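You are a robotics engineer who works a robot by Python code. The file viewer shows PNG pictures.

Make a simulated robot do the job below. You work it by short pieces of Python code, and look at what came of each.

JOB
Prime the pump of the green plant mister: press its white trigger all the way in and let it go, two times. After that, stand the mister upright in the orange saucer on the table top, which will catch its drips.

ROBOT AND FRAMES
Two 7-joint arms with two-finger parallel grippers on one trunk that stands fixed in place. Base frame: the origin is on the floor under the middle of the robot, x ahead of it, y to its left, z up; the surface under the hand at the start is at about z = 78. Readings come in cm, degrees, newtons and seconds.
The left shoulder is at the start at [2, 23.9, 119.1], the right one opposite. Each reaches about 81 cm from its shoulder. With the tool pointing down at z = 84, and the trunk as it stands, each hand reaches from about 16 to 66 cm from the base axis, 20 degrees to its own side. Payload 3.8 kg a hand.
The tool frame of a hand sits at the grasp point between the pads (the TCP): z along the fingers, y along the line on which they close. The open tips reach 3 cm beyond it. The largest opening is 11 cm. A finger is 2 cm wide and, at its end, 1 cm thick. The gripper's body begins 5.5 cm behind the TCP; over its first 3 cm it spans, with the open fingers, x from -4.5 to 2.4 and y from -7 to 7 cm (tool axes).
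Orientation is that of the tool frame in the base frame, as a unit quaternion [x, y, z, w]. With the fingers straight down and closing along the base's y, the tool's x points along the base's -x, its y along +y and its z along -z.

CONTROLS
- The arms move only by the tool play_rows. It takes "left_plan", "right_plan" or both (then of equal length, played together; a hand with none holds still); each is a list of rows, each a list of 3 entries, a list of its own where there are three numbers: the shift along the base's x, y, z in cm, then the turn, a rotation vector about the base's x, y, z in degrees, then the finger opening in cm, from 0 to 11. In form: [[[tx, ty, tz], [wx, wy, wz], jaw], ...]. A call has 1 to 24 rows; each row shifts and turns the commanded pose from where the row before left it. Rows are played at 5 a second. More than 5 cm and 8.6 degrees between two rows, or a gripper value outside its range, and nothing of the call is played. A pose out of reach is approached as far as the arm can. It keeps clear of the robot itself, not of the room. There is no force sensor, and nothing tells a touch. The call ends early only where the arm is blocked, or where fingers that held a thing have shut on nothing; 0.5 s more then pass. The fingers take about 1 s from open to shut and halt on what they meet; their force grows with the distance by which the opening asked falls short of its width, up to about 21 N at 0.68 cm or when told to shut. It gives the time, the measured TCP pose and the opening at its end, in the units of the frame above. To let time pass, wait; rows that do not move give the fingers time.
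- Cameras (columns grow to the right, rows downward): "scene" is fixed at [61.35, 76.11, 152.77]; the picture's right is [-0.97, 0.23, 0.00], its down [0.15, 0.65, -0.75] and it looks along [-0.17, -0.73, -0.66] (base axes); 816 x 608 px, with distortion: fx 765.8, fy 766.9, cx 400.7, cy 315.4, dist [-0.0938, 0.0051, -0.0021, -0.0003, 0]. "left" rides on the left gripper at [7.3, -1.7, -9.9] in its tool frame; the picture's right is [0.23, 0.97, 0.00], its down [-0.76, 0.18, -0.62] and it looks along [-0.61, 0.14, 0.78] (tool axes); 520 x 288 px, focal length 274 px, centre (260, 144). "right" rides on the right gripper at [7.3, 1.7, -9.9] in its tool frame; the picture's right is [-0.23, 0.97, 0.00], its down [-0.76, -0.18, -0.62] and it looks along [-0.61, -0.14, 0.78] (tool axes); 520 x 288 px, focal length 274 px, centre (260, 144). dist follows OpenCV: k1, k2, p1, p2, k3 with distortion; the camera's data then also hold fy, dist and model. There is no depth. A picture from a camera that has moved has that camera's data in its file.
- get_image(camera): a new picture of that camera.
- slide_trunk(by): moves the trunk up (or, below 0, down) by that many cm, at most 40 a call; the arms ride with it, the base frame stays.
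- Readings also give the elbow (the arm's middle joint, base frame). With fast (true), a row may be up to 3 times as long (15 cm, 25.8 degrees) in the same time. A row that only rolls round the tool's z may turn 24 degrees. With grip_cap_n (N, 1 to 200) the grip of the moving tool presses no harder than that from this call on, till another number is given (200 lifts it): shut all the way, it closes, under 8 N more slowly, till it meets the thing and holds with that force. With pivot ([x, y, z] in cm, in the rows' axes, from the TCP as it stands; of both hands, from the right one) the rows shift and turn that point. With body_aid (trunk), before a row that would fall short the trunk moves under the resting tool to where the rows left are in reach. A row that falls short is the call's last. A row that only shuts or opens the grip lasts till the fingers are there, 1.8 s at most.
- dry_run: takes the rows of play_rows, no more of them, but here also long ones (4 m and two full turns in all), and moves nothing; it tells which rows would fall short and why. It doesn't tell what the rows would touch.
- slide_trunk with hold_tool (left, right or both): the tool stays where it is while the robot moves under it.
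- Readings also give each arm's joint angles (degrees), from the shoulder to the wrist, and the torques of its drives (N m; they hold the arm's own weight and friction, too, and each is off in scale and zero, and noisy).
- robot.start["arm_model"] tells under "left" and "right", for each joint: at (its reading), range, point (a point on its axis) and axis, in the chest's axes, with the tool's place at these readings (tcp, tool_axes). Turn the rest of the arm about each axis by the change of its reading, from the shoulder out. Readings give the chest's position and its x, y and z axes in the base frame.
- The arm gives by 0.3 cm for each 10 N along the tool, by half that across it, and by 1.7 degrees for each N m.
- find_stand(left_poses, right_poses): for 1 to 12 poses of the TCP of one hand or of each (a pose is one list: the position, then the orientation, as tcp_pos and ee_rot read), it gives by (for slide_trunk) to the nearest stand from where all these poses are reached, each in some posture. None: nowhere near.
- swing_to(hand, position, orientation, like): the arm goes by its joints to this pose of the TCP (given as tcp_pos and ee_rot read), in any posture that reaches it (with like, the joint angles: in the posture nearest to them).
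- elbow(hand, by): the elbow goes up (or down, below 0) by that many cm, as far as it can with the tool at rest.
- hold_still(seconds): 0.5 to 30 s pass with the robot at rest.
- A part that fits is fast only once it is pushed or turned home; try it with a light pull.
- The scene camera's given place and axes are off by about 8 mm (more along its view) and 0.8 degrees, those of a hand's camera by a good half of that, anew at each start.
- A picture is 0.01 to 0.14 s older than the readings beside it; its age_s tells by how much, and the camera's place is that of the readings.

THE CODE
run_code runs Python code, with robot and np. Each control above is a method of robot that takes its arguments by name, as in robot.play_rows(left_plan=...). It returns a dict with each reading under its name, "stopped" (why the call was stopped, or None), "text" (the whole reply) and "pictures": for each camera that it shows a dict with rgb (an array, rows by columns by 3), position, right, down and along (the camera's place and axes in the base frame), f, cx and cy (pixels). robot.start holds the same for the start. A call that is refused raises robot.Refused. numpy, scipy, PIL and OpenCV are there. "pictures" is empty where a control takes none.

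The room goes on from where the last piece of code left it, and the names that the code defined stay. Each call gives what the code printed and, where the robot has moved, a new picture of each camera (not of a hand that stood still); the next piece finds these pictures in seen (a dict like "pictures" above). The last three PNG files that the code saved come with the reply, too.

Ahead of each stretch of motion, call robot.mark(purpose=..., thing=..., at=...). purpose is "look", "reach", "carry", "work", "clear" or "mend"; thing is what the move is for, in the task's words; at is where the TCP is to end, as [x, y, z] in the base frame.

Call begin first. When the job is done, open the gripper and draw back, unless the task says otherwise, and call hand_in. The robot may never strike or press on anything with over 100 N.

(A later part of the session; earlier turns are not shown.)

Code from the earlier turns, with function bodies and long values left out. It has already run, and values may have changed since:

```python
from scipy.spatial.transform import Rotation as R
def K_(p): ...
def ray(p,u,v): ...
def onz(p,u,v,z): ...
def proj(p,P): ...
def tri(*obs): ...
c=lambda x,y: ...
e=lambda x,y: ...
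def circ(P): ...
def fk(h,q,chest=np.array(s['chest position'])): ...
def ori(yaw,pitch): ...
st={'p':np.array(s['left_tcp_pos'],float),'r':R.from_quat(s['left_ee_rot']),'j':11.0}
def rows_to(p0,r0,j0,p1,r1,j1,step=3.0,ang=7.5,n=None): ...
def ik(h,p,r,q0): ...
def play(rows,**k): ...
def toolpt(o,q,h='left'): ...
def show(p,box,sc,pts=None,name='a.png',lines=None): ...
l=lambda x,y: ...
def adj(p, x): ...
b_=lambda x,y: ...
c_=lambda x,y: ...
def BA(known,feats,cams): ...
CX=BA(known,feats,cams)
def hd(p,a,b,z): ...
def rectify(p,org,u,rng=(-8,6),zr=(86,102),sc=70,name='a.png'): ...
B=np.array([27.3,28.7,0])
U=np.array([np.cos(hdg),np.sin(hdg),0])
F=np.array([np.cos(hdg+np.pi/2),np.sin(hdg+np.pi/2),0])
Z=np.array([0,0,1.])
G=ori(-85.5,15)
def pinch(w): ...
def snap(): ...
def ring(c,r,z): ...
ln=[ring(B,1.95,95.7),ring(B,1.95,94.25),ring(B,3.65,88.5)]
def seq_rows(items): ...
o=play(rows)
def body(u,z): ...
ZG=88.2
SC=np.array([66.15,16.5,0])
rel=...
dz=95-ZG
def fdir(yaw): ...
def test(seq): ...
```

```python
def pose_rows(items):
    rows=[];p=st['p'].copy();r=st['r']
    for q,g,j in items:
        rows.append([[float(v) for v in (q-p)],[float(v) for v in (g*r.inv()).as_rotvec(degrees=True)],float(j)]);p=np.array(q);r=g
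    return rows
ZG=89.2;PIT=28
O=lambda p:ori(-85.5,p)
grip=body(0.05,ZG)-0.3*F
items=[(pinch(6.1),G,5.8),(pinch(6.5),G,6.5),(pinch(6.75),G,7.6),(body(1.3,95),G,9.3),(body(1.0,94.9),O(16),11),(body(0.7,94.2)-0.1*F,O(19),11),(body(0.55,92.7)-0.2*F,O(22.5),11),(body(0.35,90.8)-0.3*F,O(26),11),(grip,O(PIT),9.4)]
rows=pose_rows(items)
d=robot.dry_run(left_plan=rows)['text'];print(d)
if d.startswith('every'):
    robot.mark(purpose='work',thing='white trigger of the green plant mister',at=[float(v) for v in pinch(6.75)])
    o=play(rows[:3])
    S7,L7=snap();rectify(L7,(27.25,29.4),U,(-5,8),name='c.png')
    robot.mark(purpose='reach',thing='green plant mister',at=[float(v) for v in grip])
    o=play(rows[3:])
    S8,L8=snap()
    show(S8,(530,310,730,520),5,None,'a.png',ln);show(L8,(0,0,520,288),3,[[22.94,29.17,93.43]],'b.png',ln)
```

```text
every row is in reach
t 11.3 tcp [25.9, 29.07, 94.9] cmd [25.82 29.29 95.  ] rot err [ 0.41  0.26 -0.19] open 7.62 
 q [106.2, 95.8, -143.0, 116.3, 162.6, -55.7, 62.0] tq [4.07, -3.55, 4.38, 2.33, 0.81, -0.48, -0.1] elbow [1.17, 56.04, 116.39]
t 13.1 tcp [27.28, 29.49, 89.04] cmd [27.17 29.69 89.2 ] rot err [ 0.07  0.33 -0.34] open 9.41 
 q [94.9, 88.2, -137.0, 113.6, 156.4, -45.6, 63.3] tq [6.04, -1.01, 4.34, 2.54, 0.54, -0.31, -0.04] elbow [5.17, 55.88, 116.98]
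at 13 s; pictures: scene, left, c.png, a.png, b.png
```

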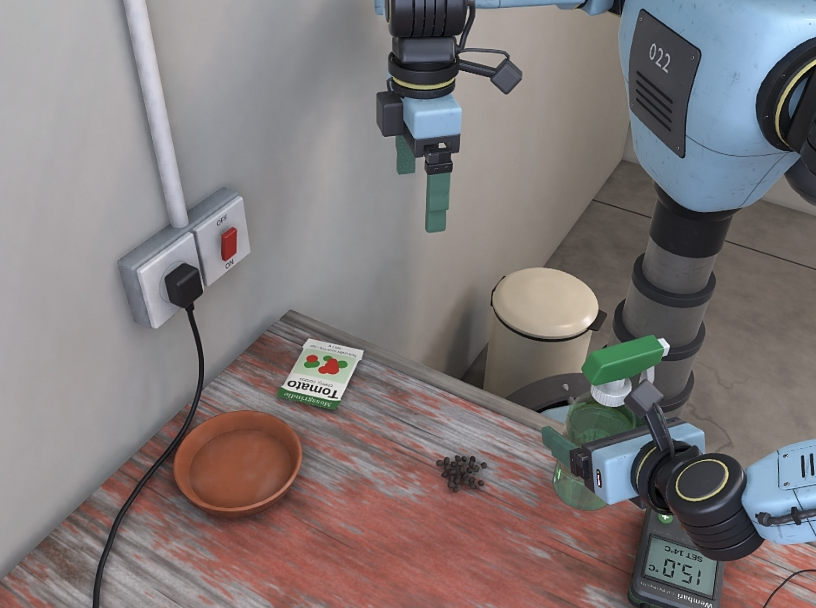

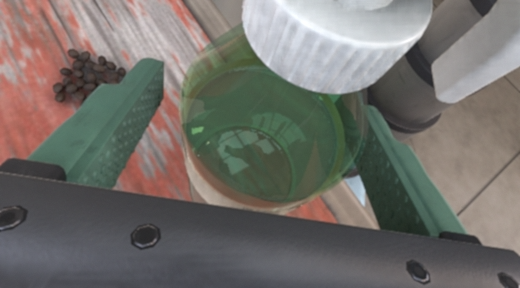

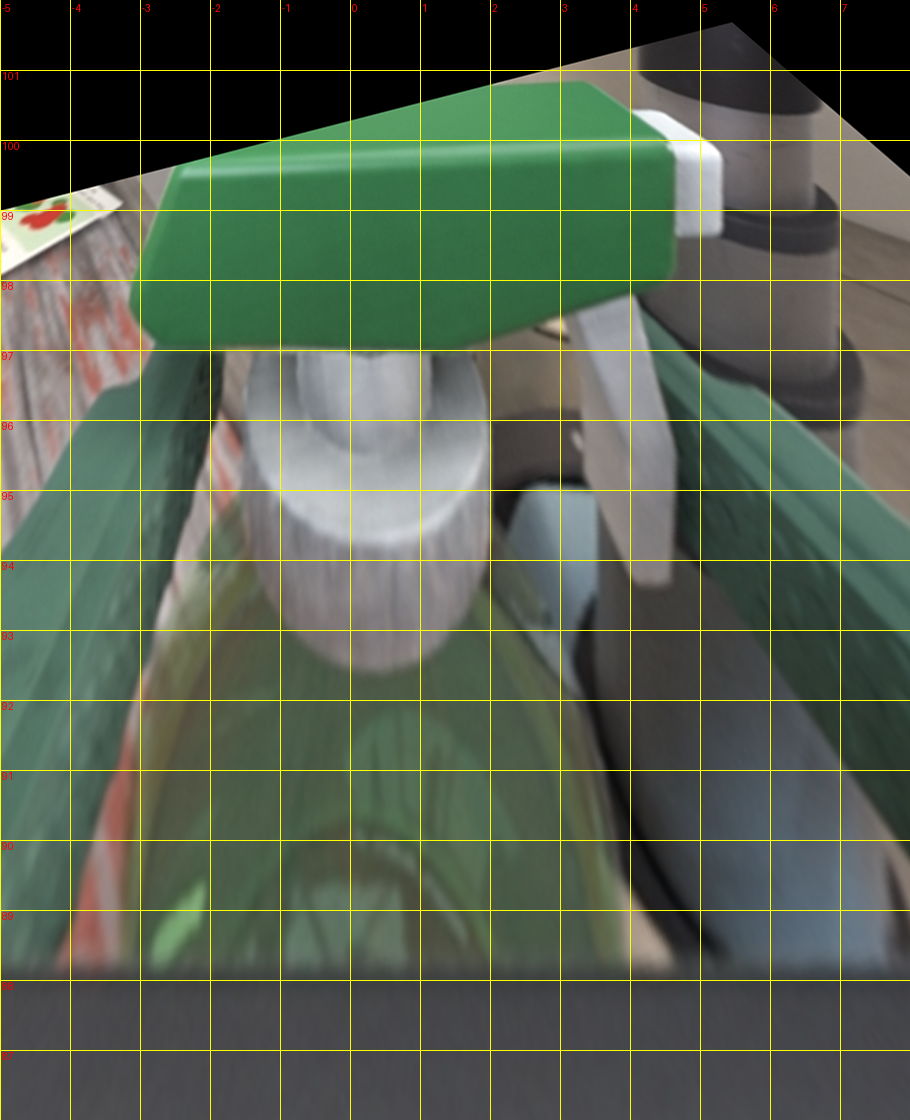

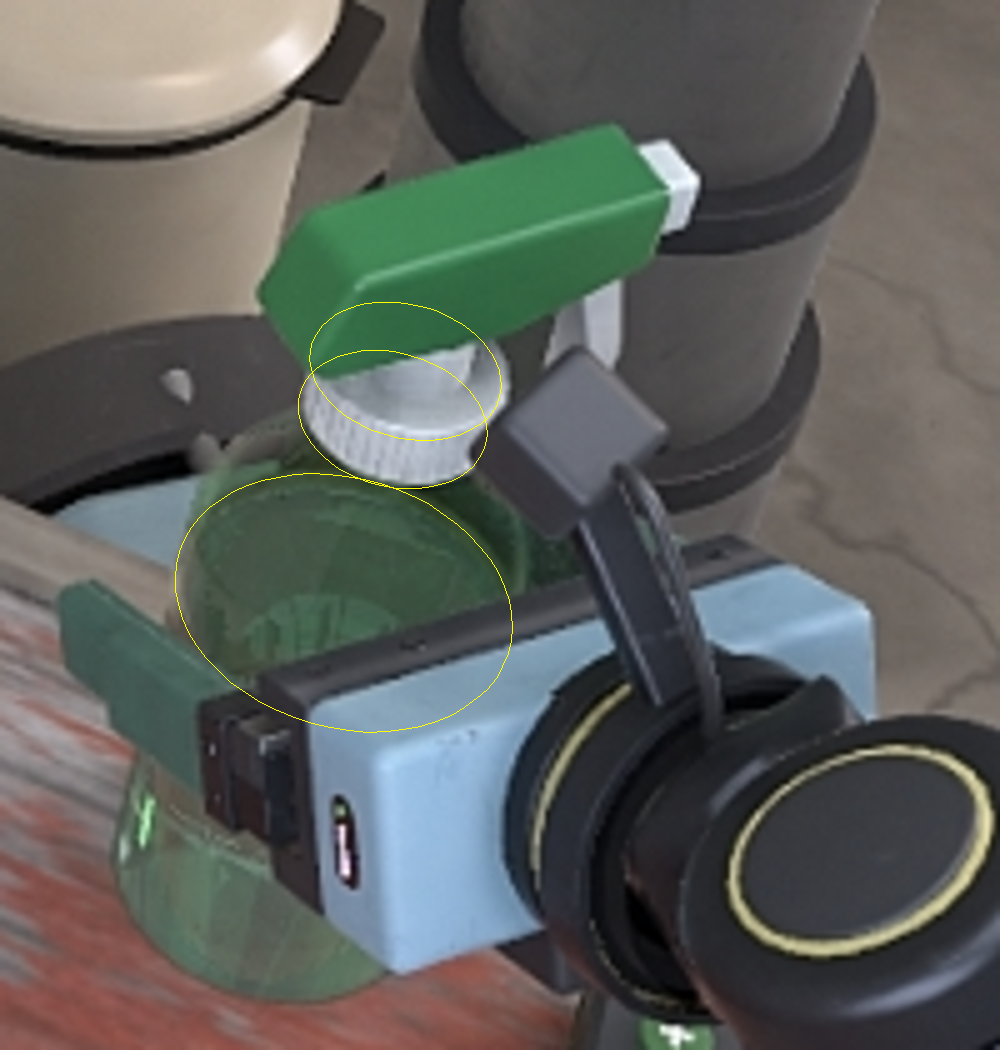

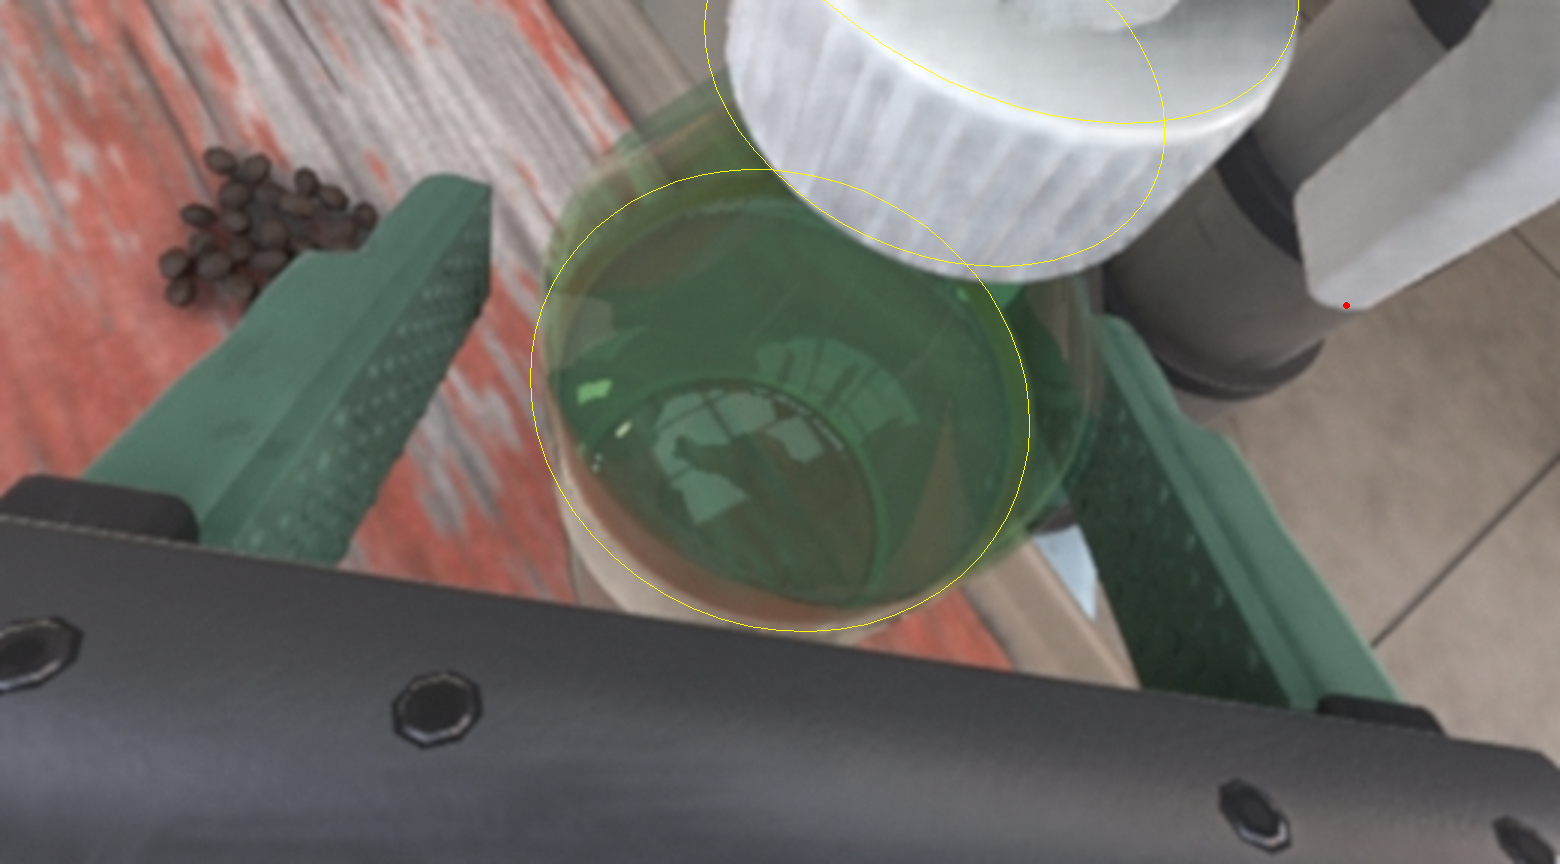

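```python
robot.mark(purpose='reach',thing='green plant mister',at=[float(v) for v in grip])
o=play(pose_rows([(grip,O(PIT),7.9),(grip,O(PIT),6.0)]));og=o
S9,L9=snap();show(L9,(0,0,520,288),3,[[22.94,29.17,93.43]],'b.png',ln)
YP=-40;fp=fdir(YP)
place=SC-0.9*fp+(ZG+0.6)*Z
def carry_items():
    a=grip.copy();b=place.copy();it=[]
    ss=[0,0,0.01,0.04,0.09,0.155,0.23,0.31,0.39,0.47,0.55,0.63,0.71,0.785,0.855,0.915,0.96,0.988,1.0]
    zs=[0.8,2.2,3.6,4.6,5.2,5.5,5.5,5.5,5.5,5.5,5.5,5.5,5.5,5.5,5.5,5.4,5.2,4.7,3.8]
    for t,z in zip(ss,zs):
        q=a+(b-a)*t;q[2]=ZG+z;q[1]+=1.5*np.sin(np.pi*t)
        ty=np.clip((t-0.09)/0.88,0,1)
        it.append((q,ori(-85.5+(YP+85.5)*ty,PIT),6.0))
    return it
rows=pose_rows(carry_items())
print(robot.dry_run(left_plan=pose_rows(carry_items()+[(place-0.3*Z,ori(YP,PIT),6),(place-10*fp+5*Z,ori(YP,PIT),6)]))['text'])
```

```text
t 14.1 tcp [27.24, 29.48, 89.06] cmd [27.17 29.69 89.2 ] rot err [-0.17  0.2  -0.37] open 7.36 
 q [95.0, 88.3, -137.0, 113.6, 156.4, -45.6, 63.2] tq [5.33, -1.11, 4.57, 2.01, 0.73, -0.15, -0.08] elbow [5.17, 55.88, 116.98]
every row is in reach
at 14 s; pictures: scene, left, b.png
```

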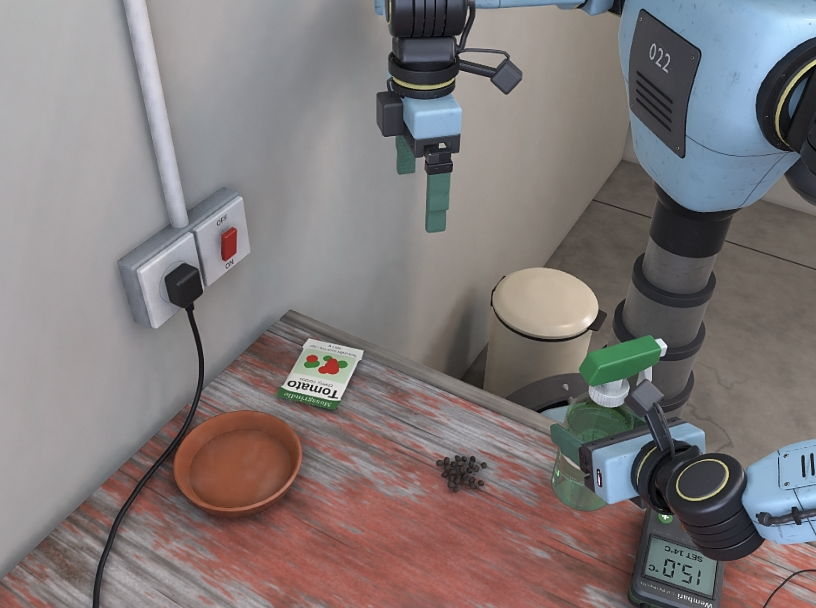

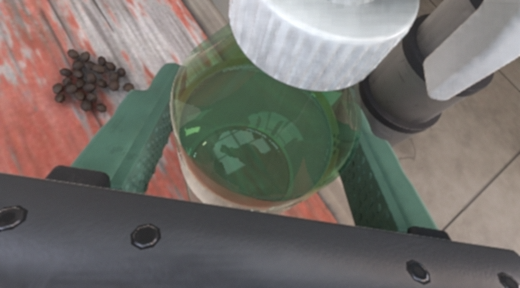

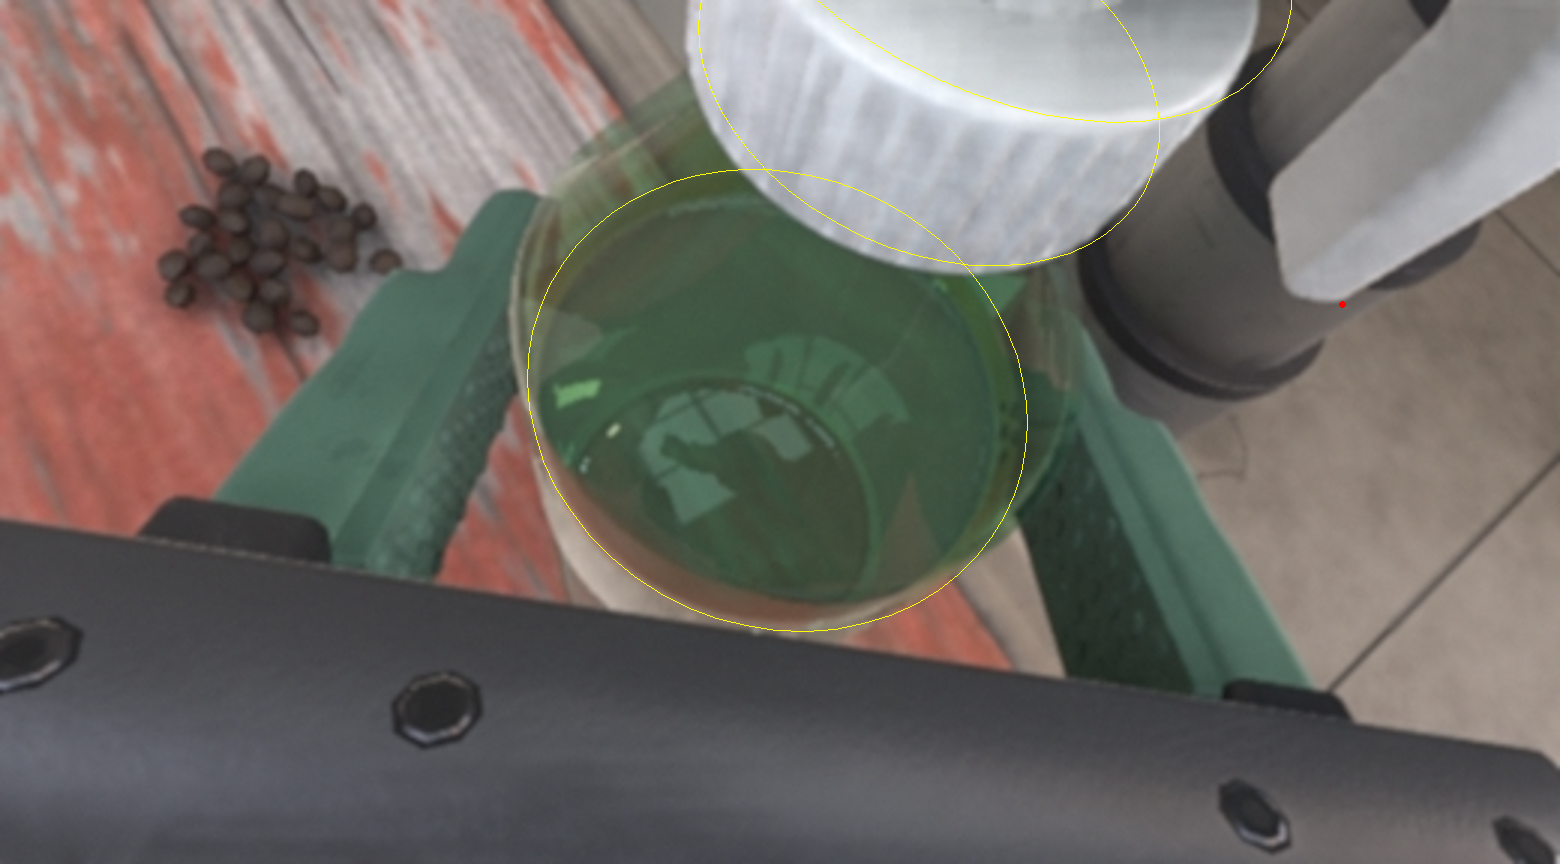

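```python
robot.mark(purpose='carry',thing='green plant mister',at=[float(v) for v in place])
o=play(rows[:4])
S10,L10=snap();show(L10,(0,0,520,288),3,None,'b.png')
print(robot.dry_run(left_plan=rows[4:])['text'])
```

```text
t 15.3 tcp [28.82, 29.3, 93.78] cmd [28.7  29.38 93.8 ] rot err [ 0.19  0.3  -0.23] open 7.37 
 q [98.6, 91.7, -130.1, 117.0, 149.6, -49.6, 76.7] tq [6.84, -2.39, 6.17, 2.76, 1.41, -0.25, -0.13] elbow [3.59, 56.37, 117.55]
every row is in reach
at 15 s; pictures: scene, left, b.png
```

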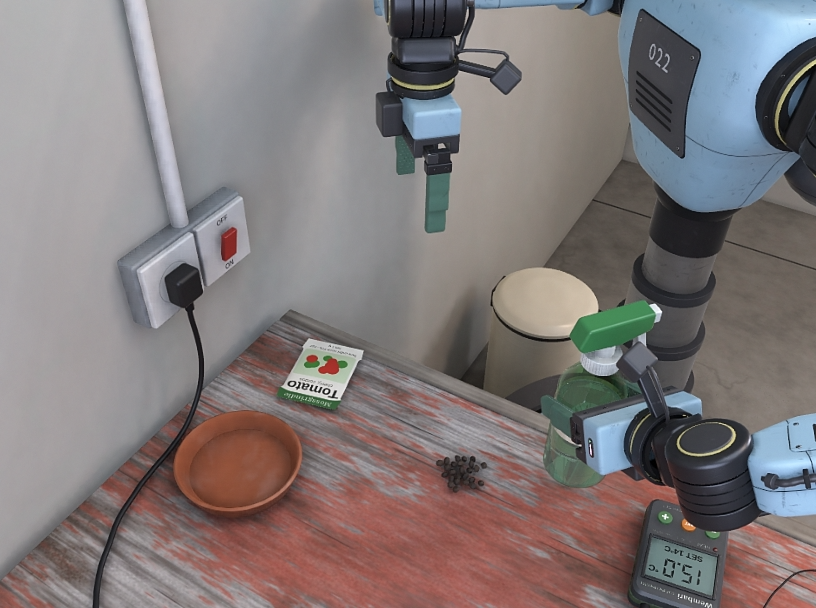

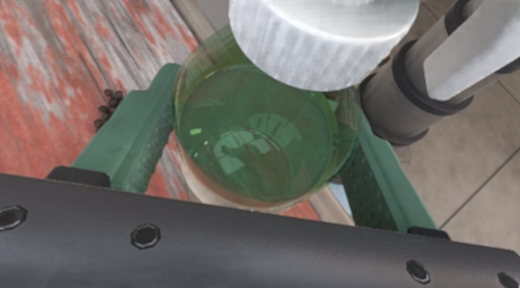

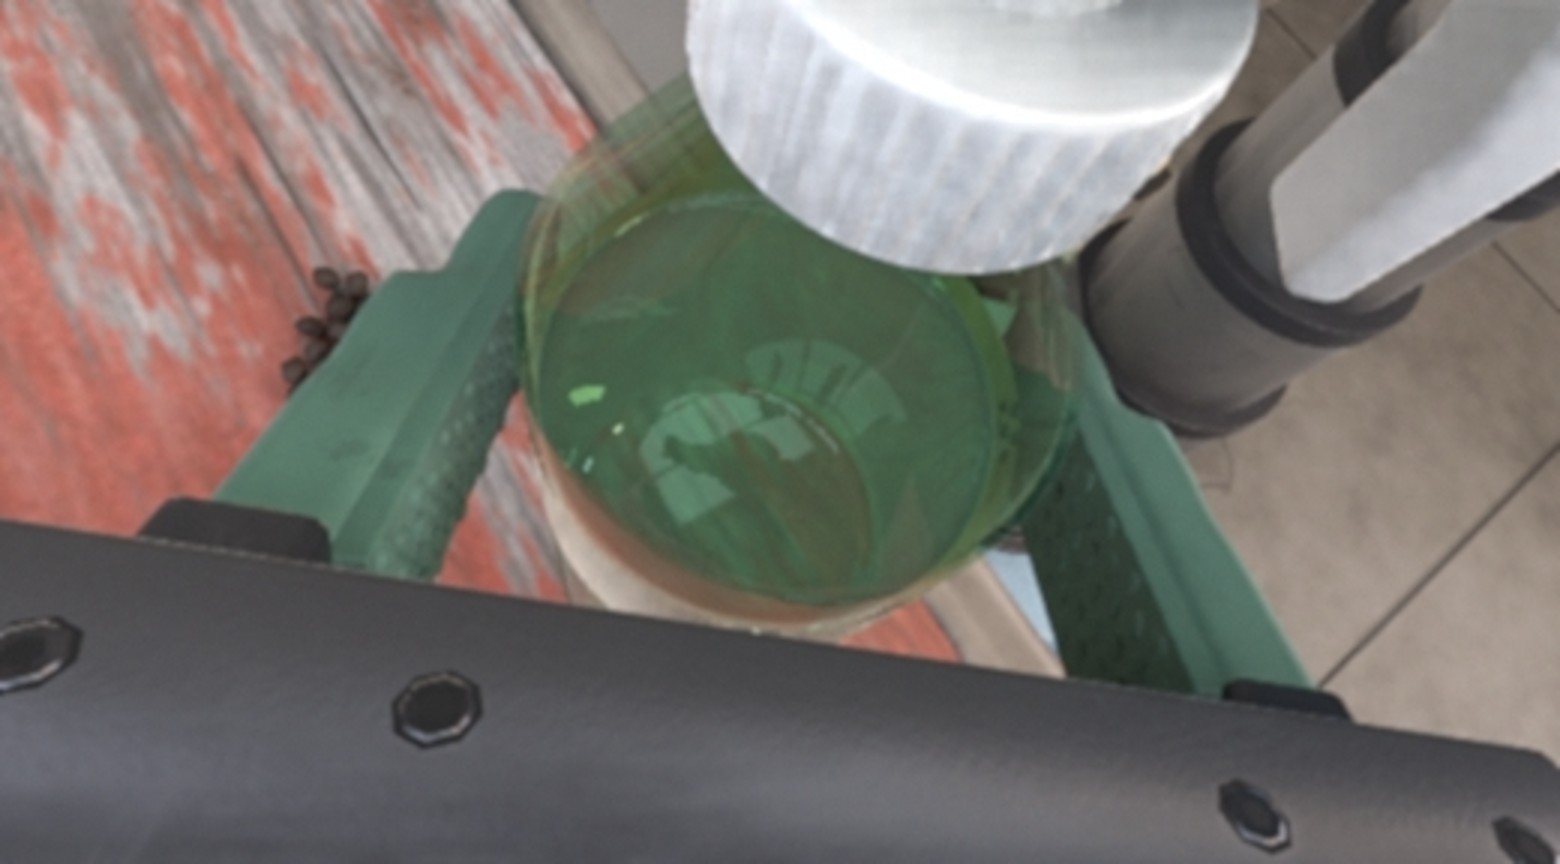

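```python
o=play(rows[4:])
S11,L11=snap()
def bottle_lines(o):
    Rg=R.from_quat(og['left_ee_rot']);out=[]
    for r,z in ((1.95,95.7),(3.68,88.5),(3.6,78.2),(0.1,78)):
        out.append(toolpt(o,Rg.inv().apply(ring(B,r,z)-np.array(og['left_tcp_pos']))))
    return out
bl=bottle_lines(o);print('bottom centre',bl[-1].mean(0))
sl=[ring(SC,7.55,80.6),ring(SC,6.05,78.6)]
show(S11,(100,260,400,560),4,None,'a.png',bl+sl);show(L11,(0,0,520,288),3,None,'b.png',bl+sl)
R11=adj(robot.get_image(camera='right')['pictures']['right'],CX[2]);show(R11,(260,40,520,220),5,None,'c.png',bl+sl)
```

```text
t 18.7 tcp [65.57, 16.85, 93.03] cmd [65.46 17.08 93.  ] rot err [-0.05  0.53 -0.26] open 7.36 
 q [82.1, 37.0, -109.0, 71.9, 139.3, -5.6, 130.2] tq [20.84, 0.49, 7.71, 0.35, 0.22, 1.22, -0.03] elbow [28.98, 41.13, 114.09]
bottom centre [66.07 16.39 81.96]
at 19 s; pictures: scene, left, a.png, b.png, c.png
```

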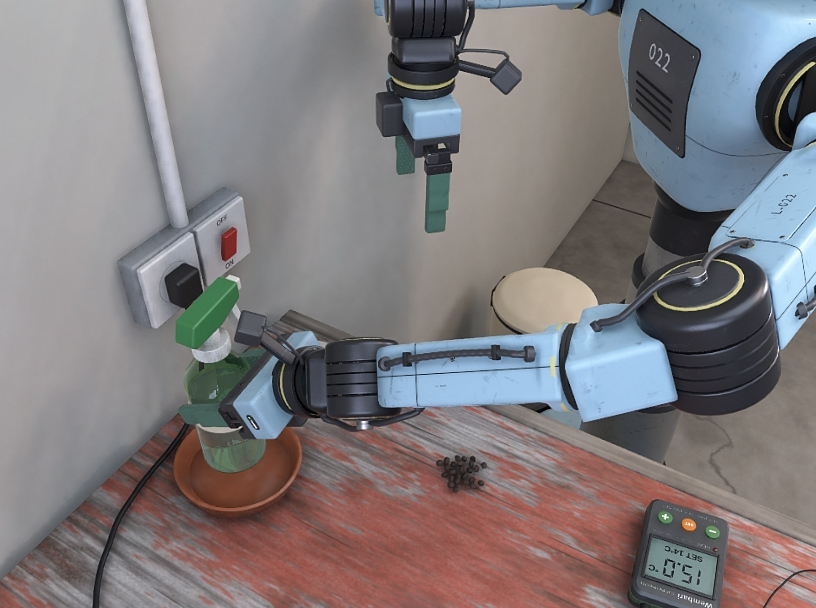

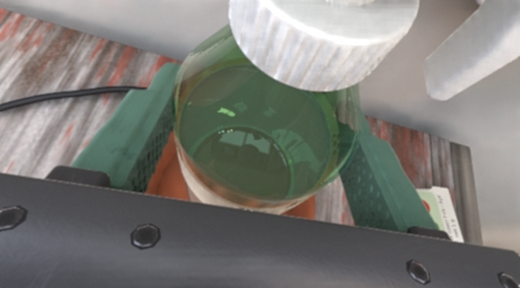

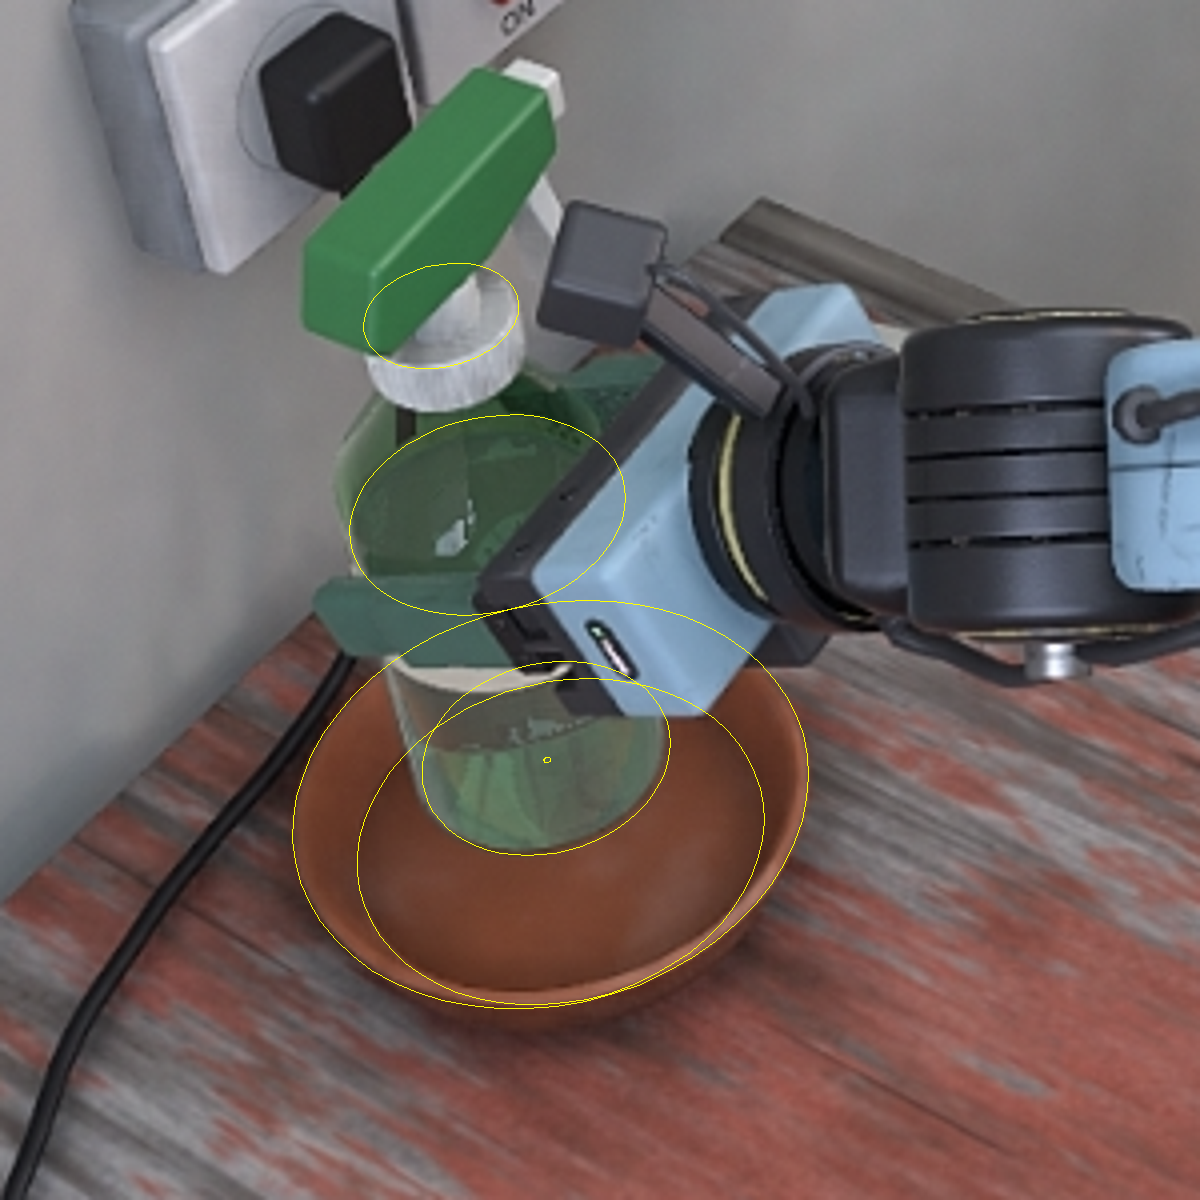

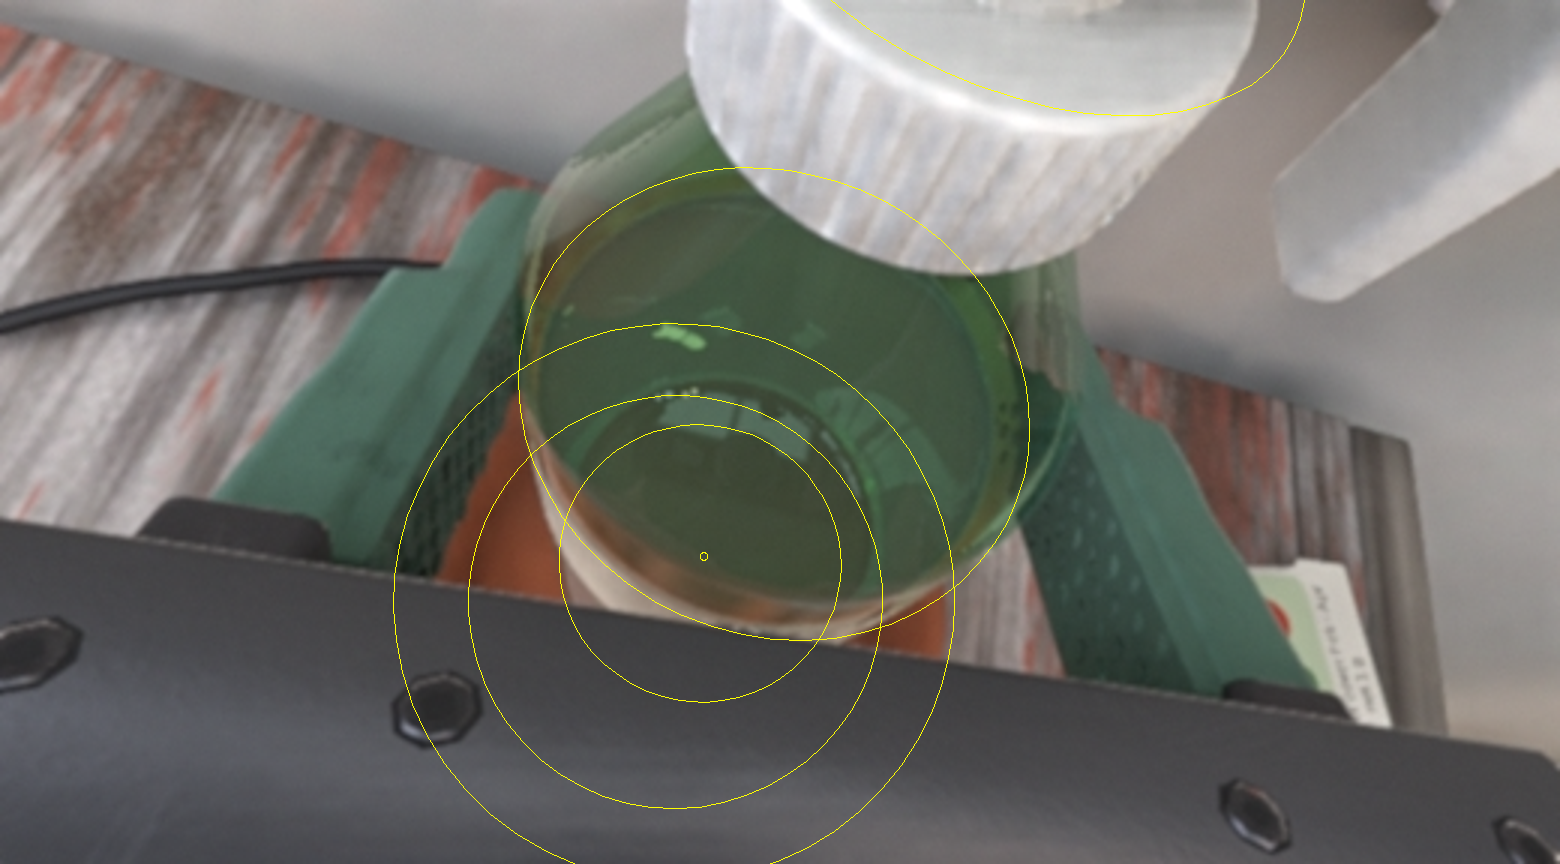

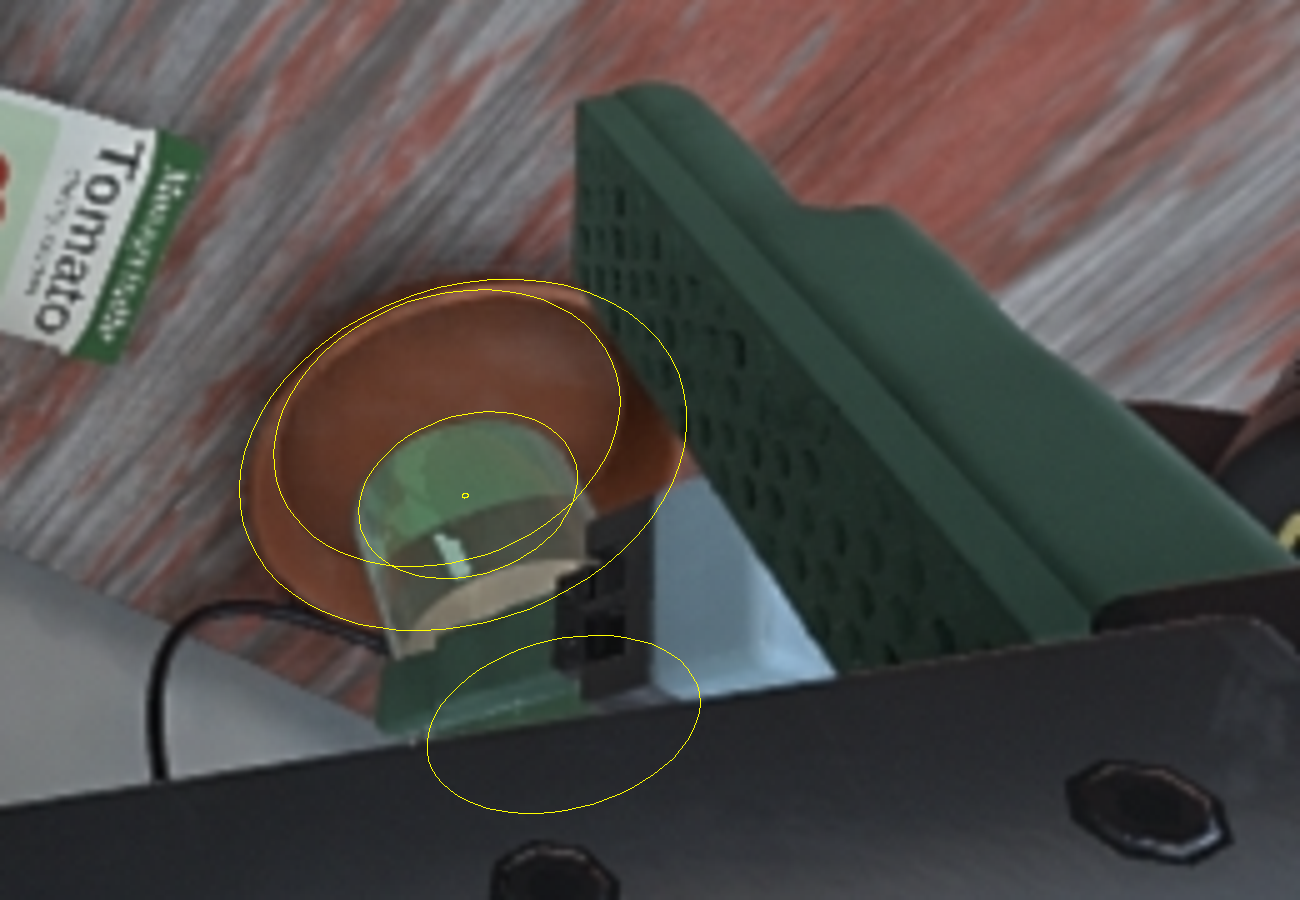

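```python
p0=st['p'].copy();g=ori(YP,PIT)
it=[(p0-Z*d,g,6.0) for d in (1.2,2.3,3.0,3.35,3.55)]
rws=pose_rows(it);print(robot.dry_run(left_plan=rws)['text'])
robot.mark(purpose='carry',thing='green plant mister',at=[float(v) for v in it[-1][0]])
o=play(rws)
S12,L12=snap();bl=bottle_lines(o);print('bottom centre',bl[-1].mean(0))
show(S12,(100,260,400,560),4,None,'a.png',bl+sl);show(L12,(0,0,520,288),3,None,'b.png',bl+sl)
R12=adj(robot.get_image(camera='right')['pictures']['right'],CX[2]);show(R12,(260,40,520,220),5,None,'c.png')
```

```text
every row is in reach
t 19.8 tcp [65.56, 16.89, 89.89] cmd [65.46 17.08 89.45] rot err [-0.04 -0.02 -0.14] open 7.36 
 q [74.4, 36.1, -101.6, 68.0, 137.6, -6.7, 125.4] tq [14.42, 0.62, 4.22, -0.37, 0.04, 0.42, -0.04] elbow [28.55, 40.44, 111.01]
bottom centre [66.17 16.43 78.83]
at 20 s; pictures: scene, left, a.png, b.png, c.png
```

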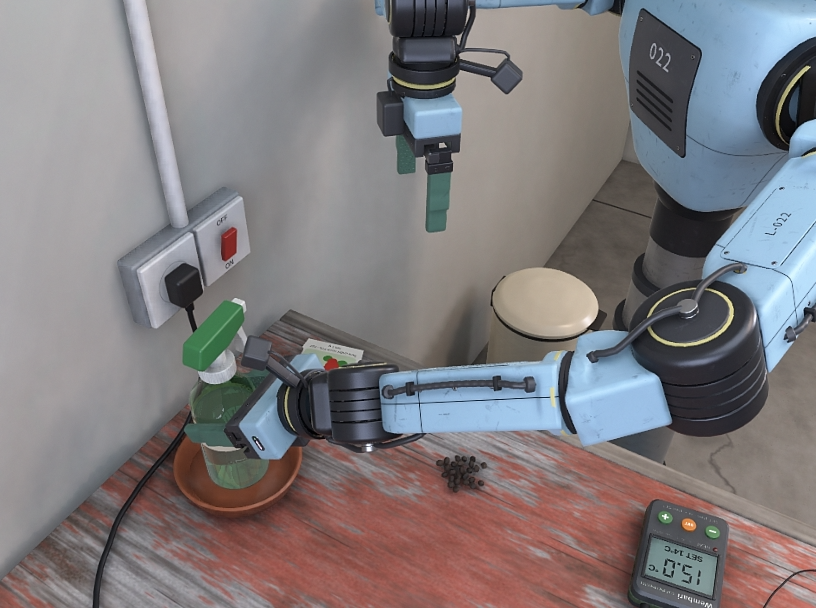

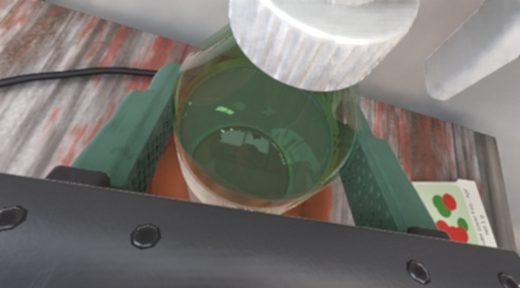

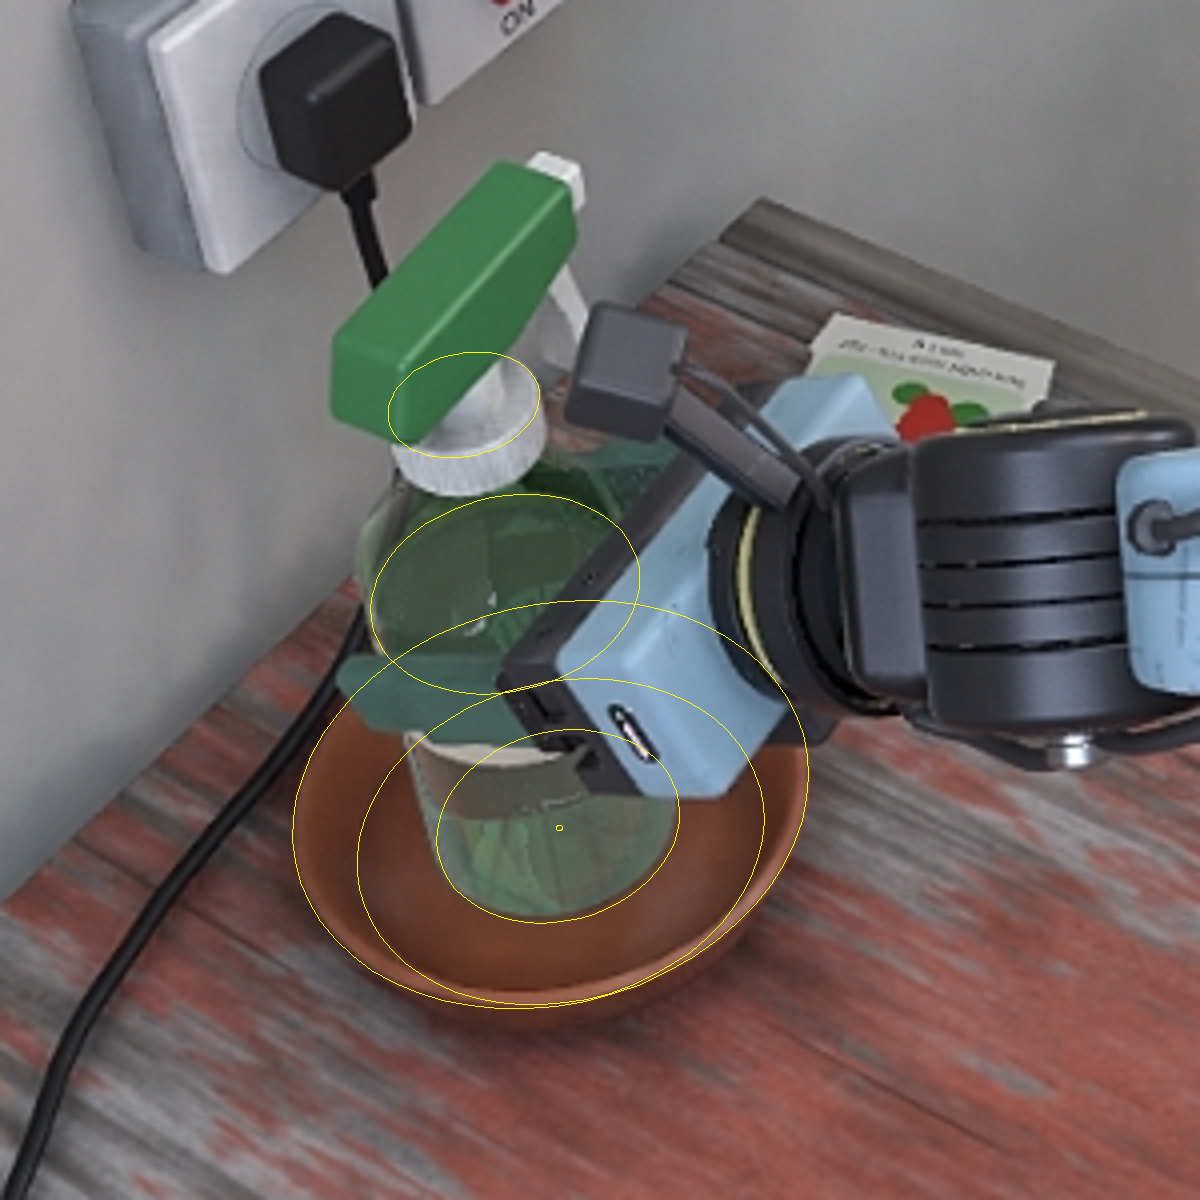

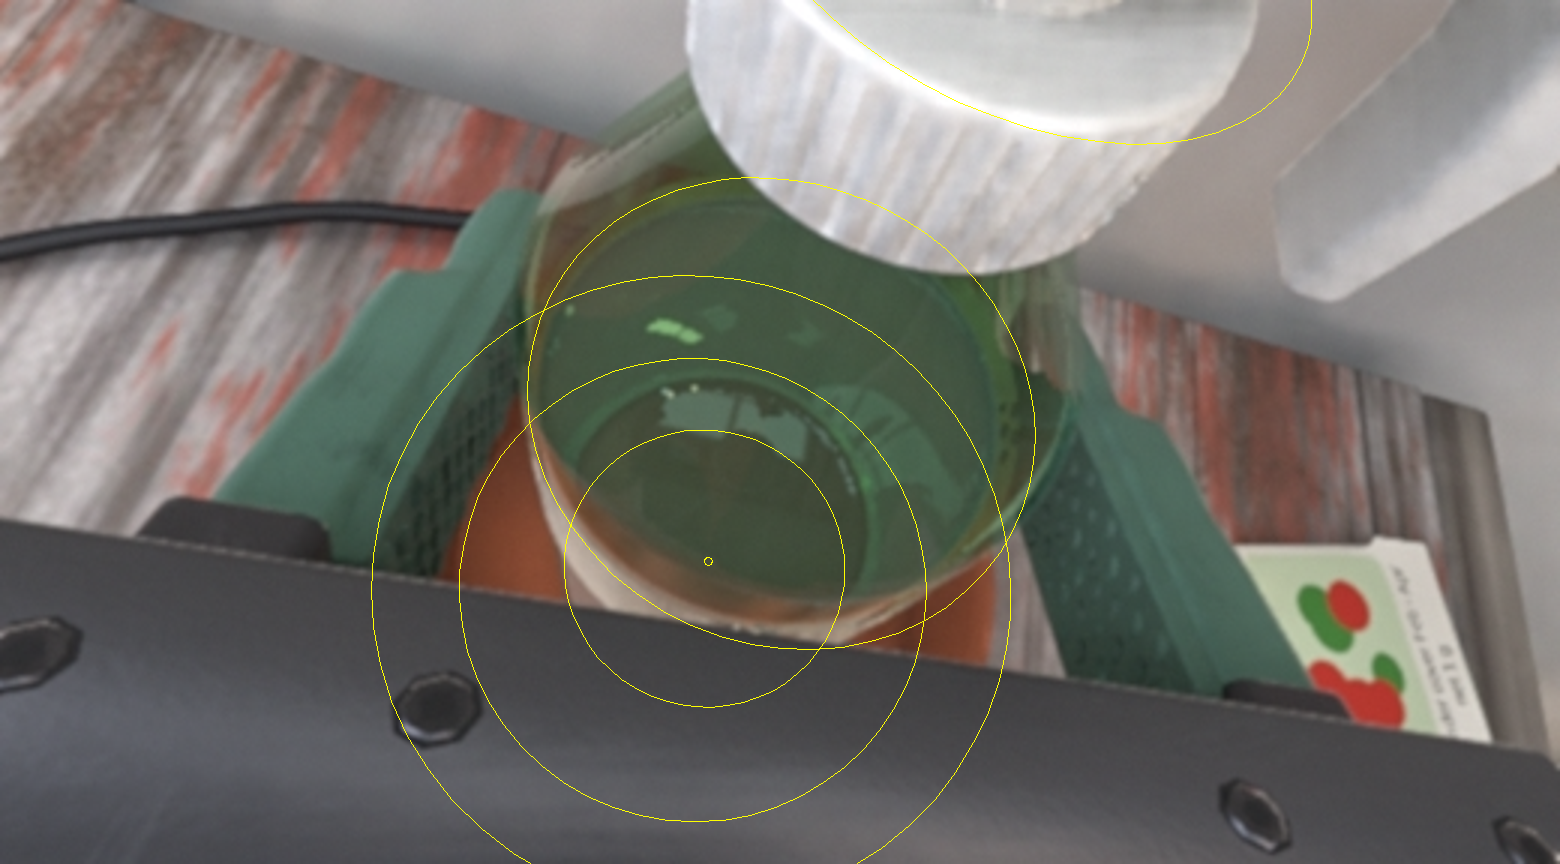

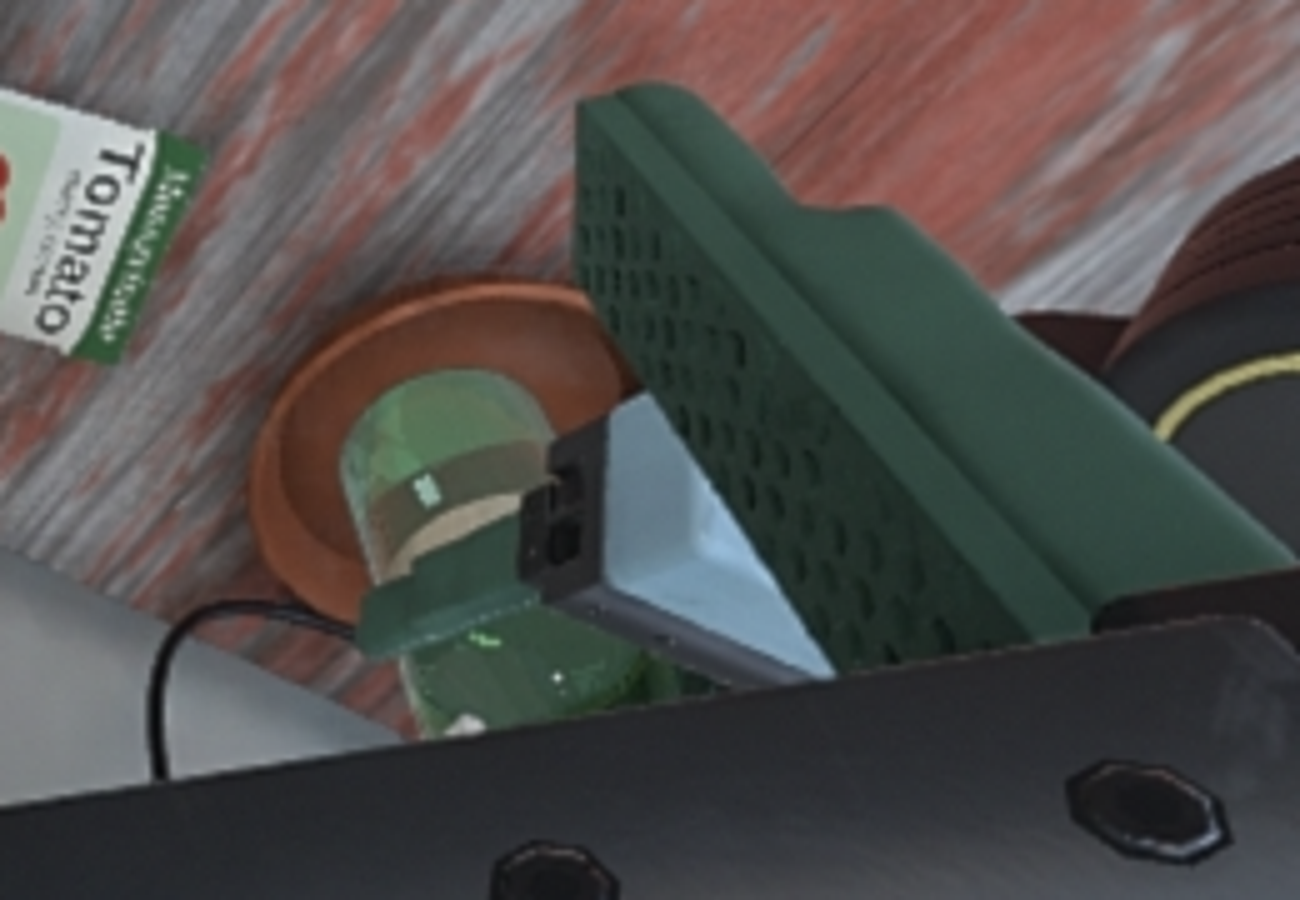

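```python
p0=st['p'].copy();ax=g.apply([0,0,1])
it=[(p0+0.2*Z,g,7.8),(p0+0.2*Z,g,10.2)]+[(p0+0.2*Z-ax*d,g,11) for d in (1.2,3.4,6.2,9.2,12,13.8)]
rws=pose_rows(it);d=robot.dry_run(left_plan=rws)['text'];print(d)
if d.startswith('every'):
    robot.mark(purpose='clear',thing='green plant mister',at=[float(v) for v in it[-1][0]])
    o=play(rws)
    S13,L13=snap()
    ul=[ring(SC,1.95,96.5),ring(SC,3.68,89.3),ring(SC,3.6,79.0)]
    show(S13,(100,260,400,560),4,None,'a.png',ul+sl[:1]);show(L13,(0,0,520,288),3,None,'b.png',ul+sl[:1])
    R13=adj(robot.get_image(camera='right')['pictures']['right'],CX[2]);show(R13,(260,40,520,220),5,None,'c.png')
```

```text
every row is in reach
t 22.1 tcp [56.15, 24.59, 95.91] cmd [56.13 24.91 96.13] rot err [0.05 0.12 0.02] open 10.99 
 q [94.7, 58.2, -121.8, 98.1, 137.5, -0.6, 130.8] tq [13.26, -1.61, 6.5, 0.1, 0.05, 0.56, -0.12] elbow [21.02, 49.9, 118.94]
at 22 s; pictures: scene, left, a.png, b.png, c.png
```

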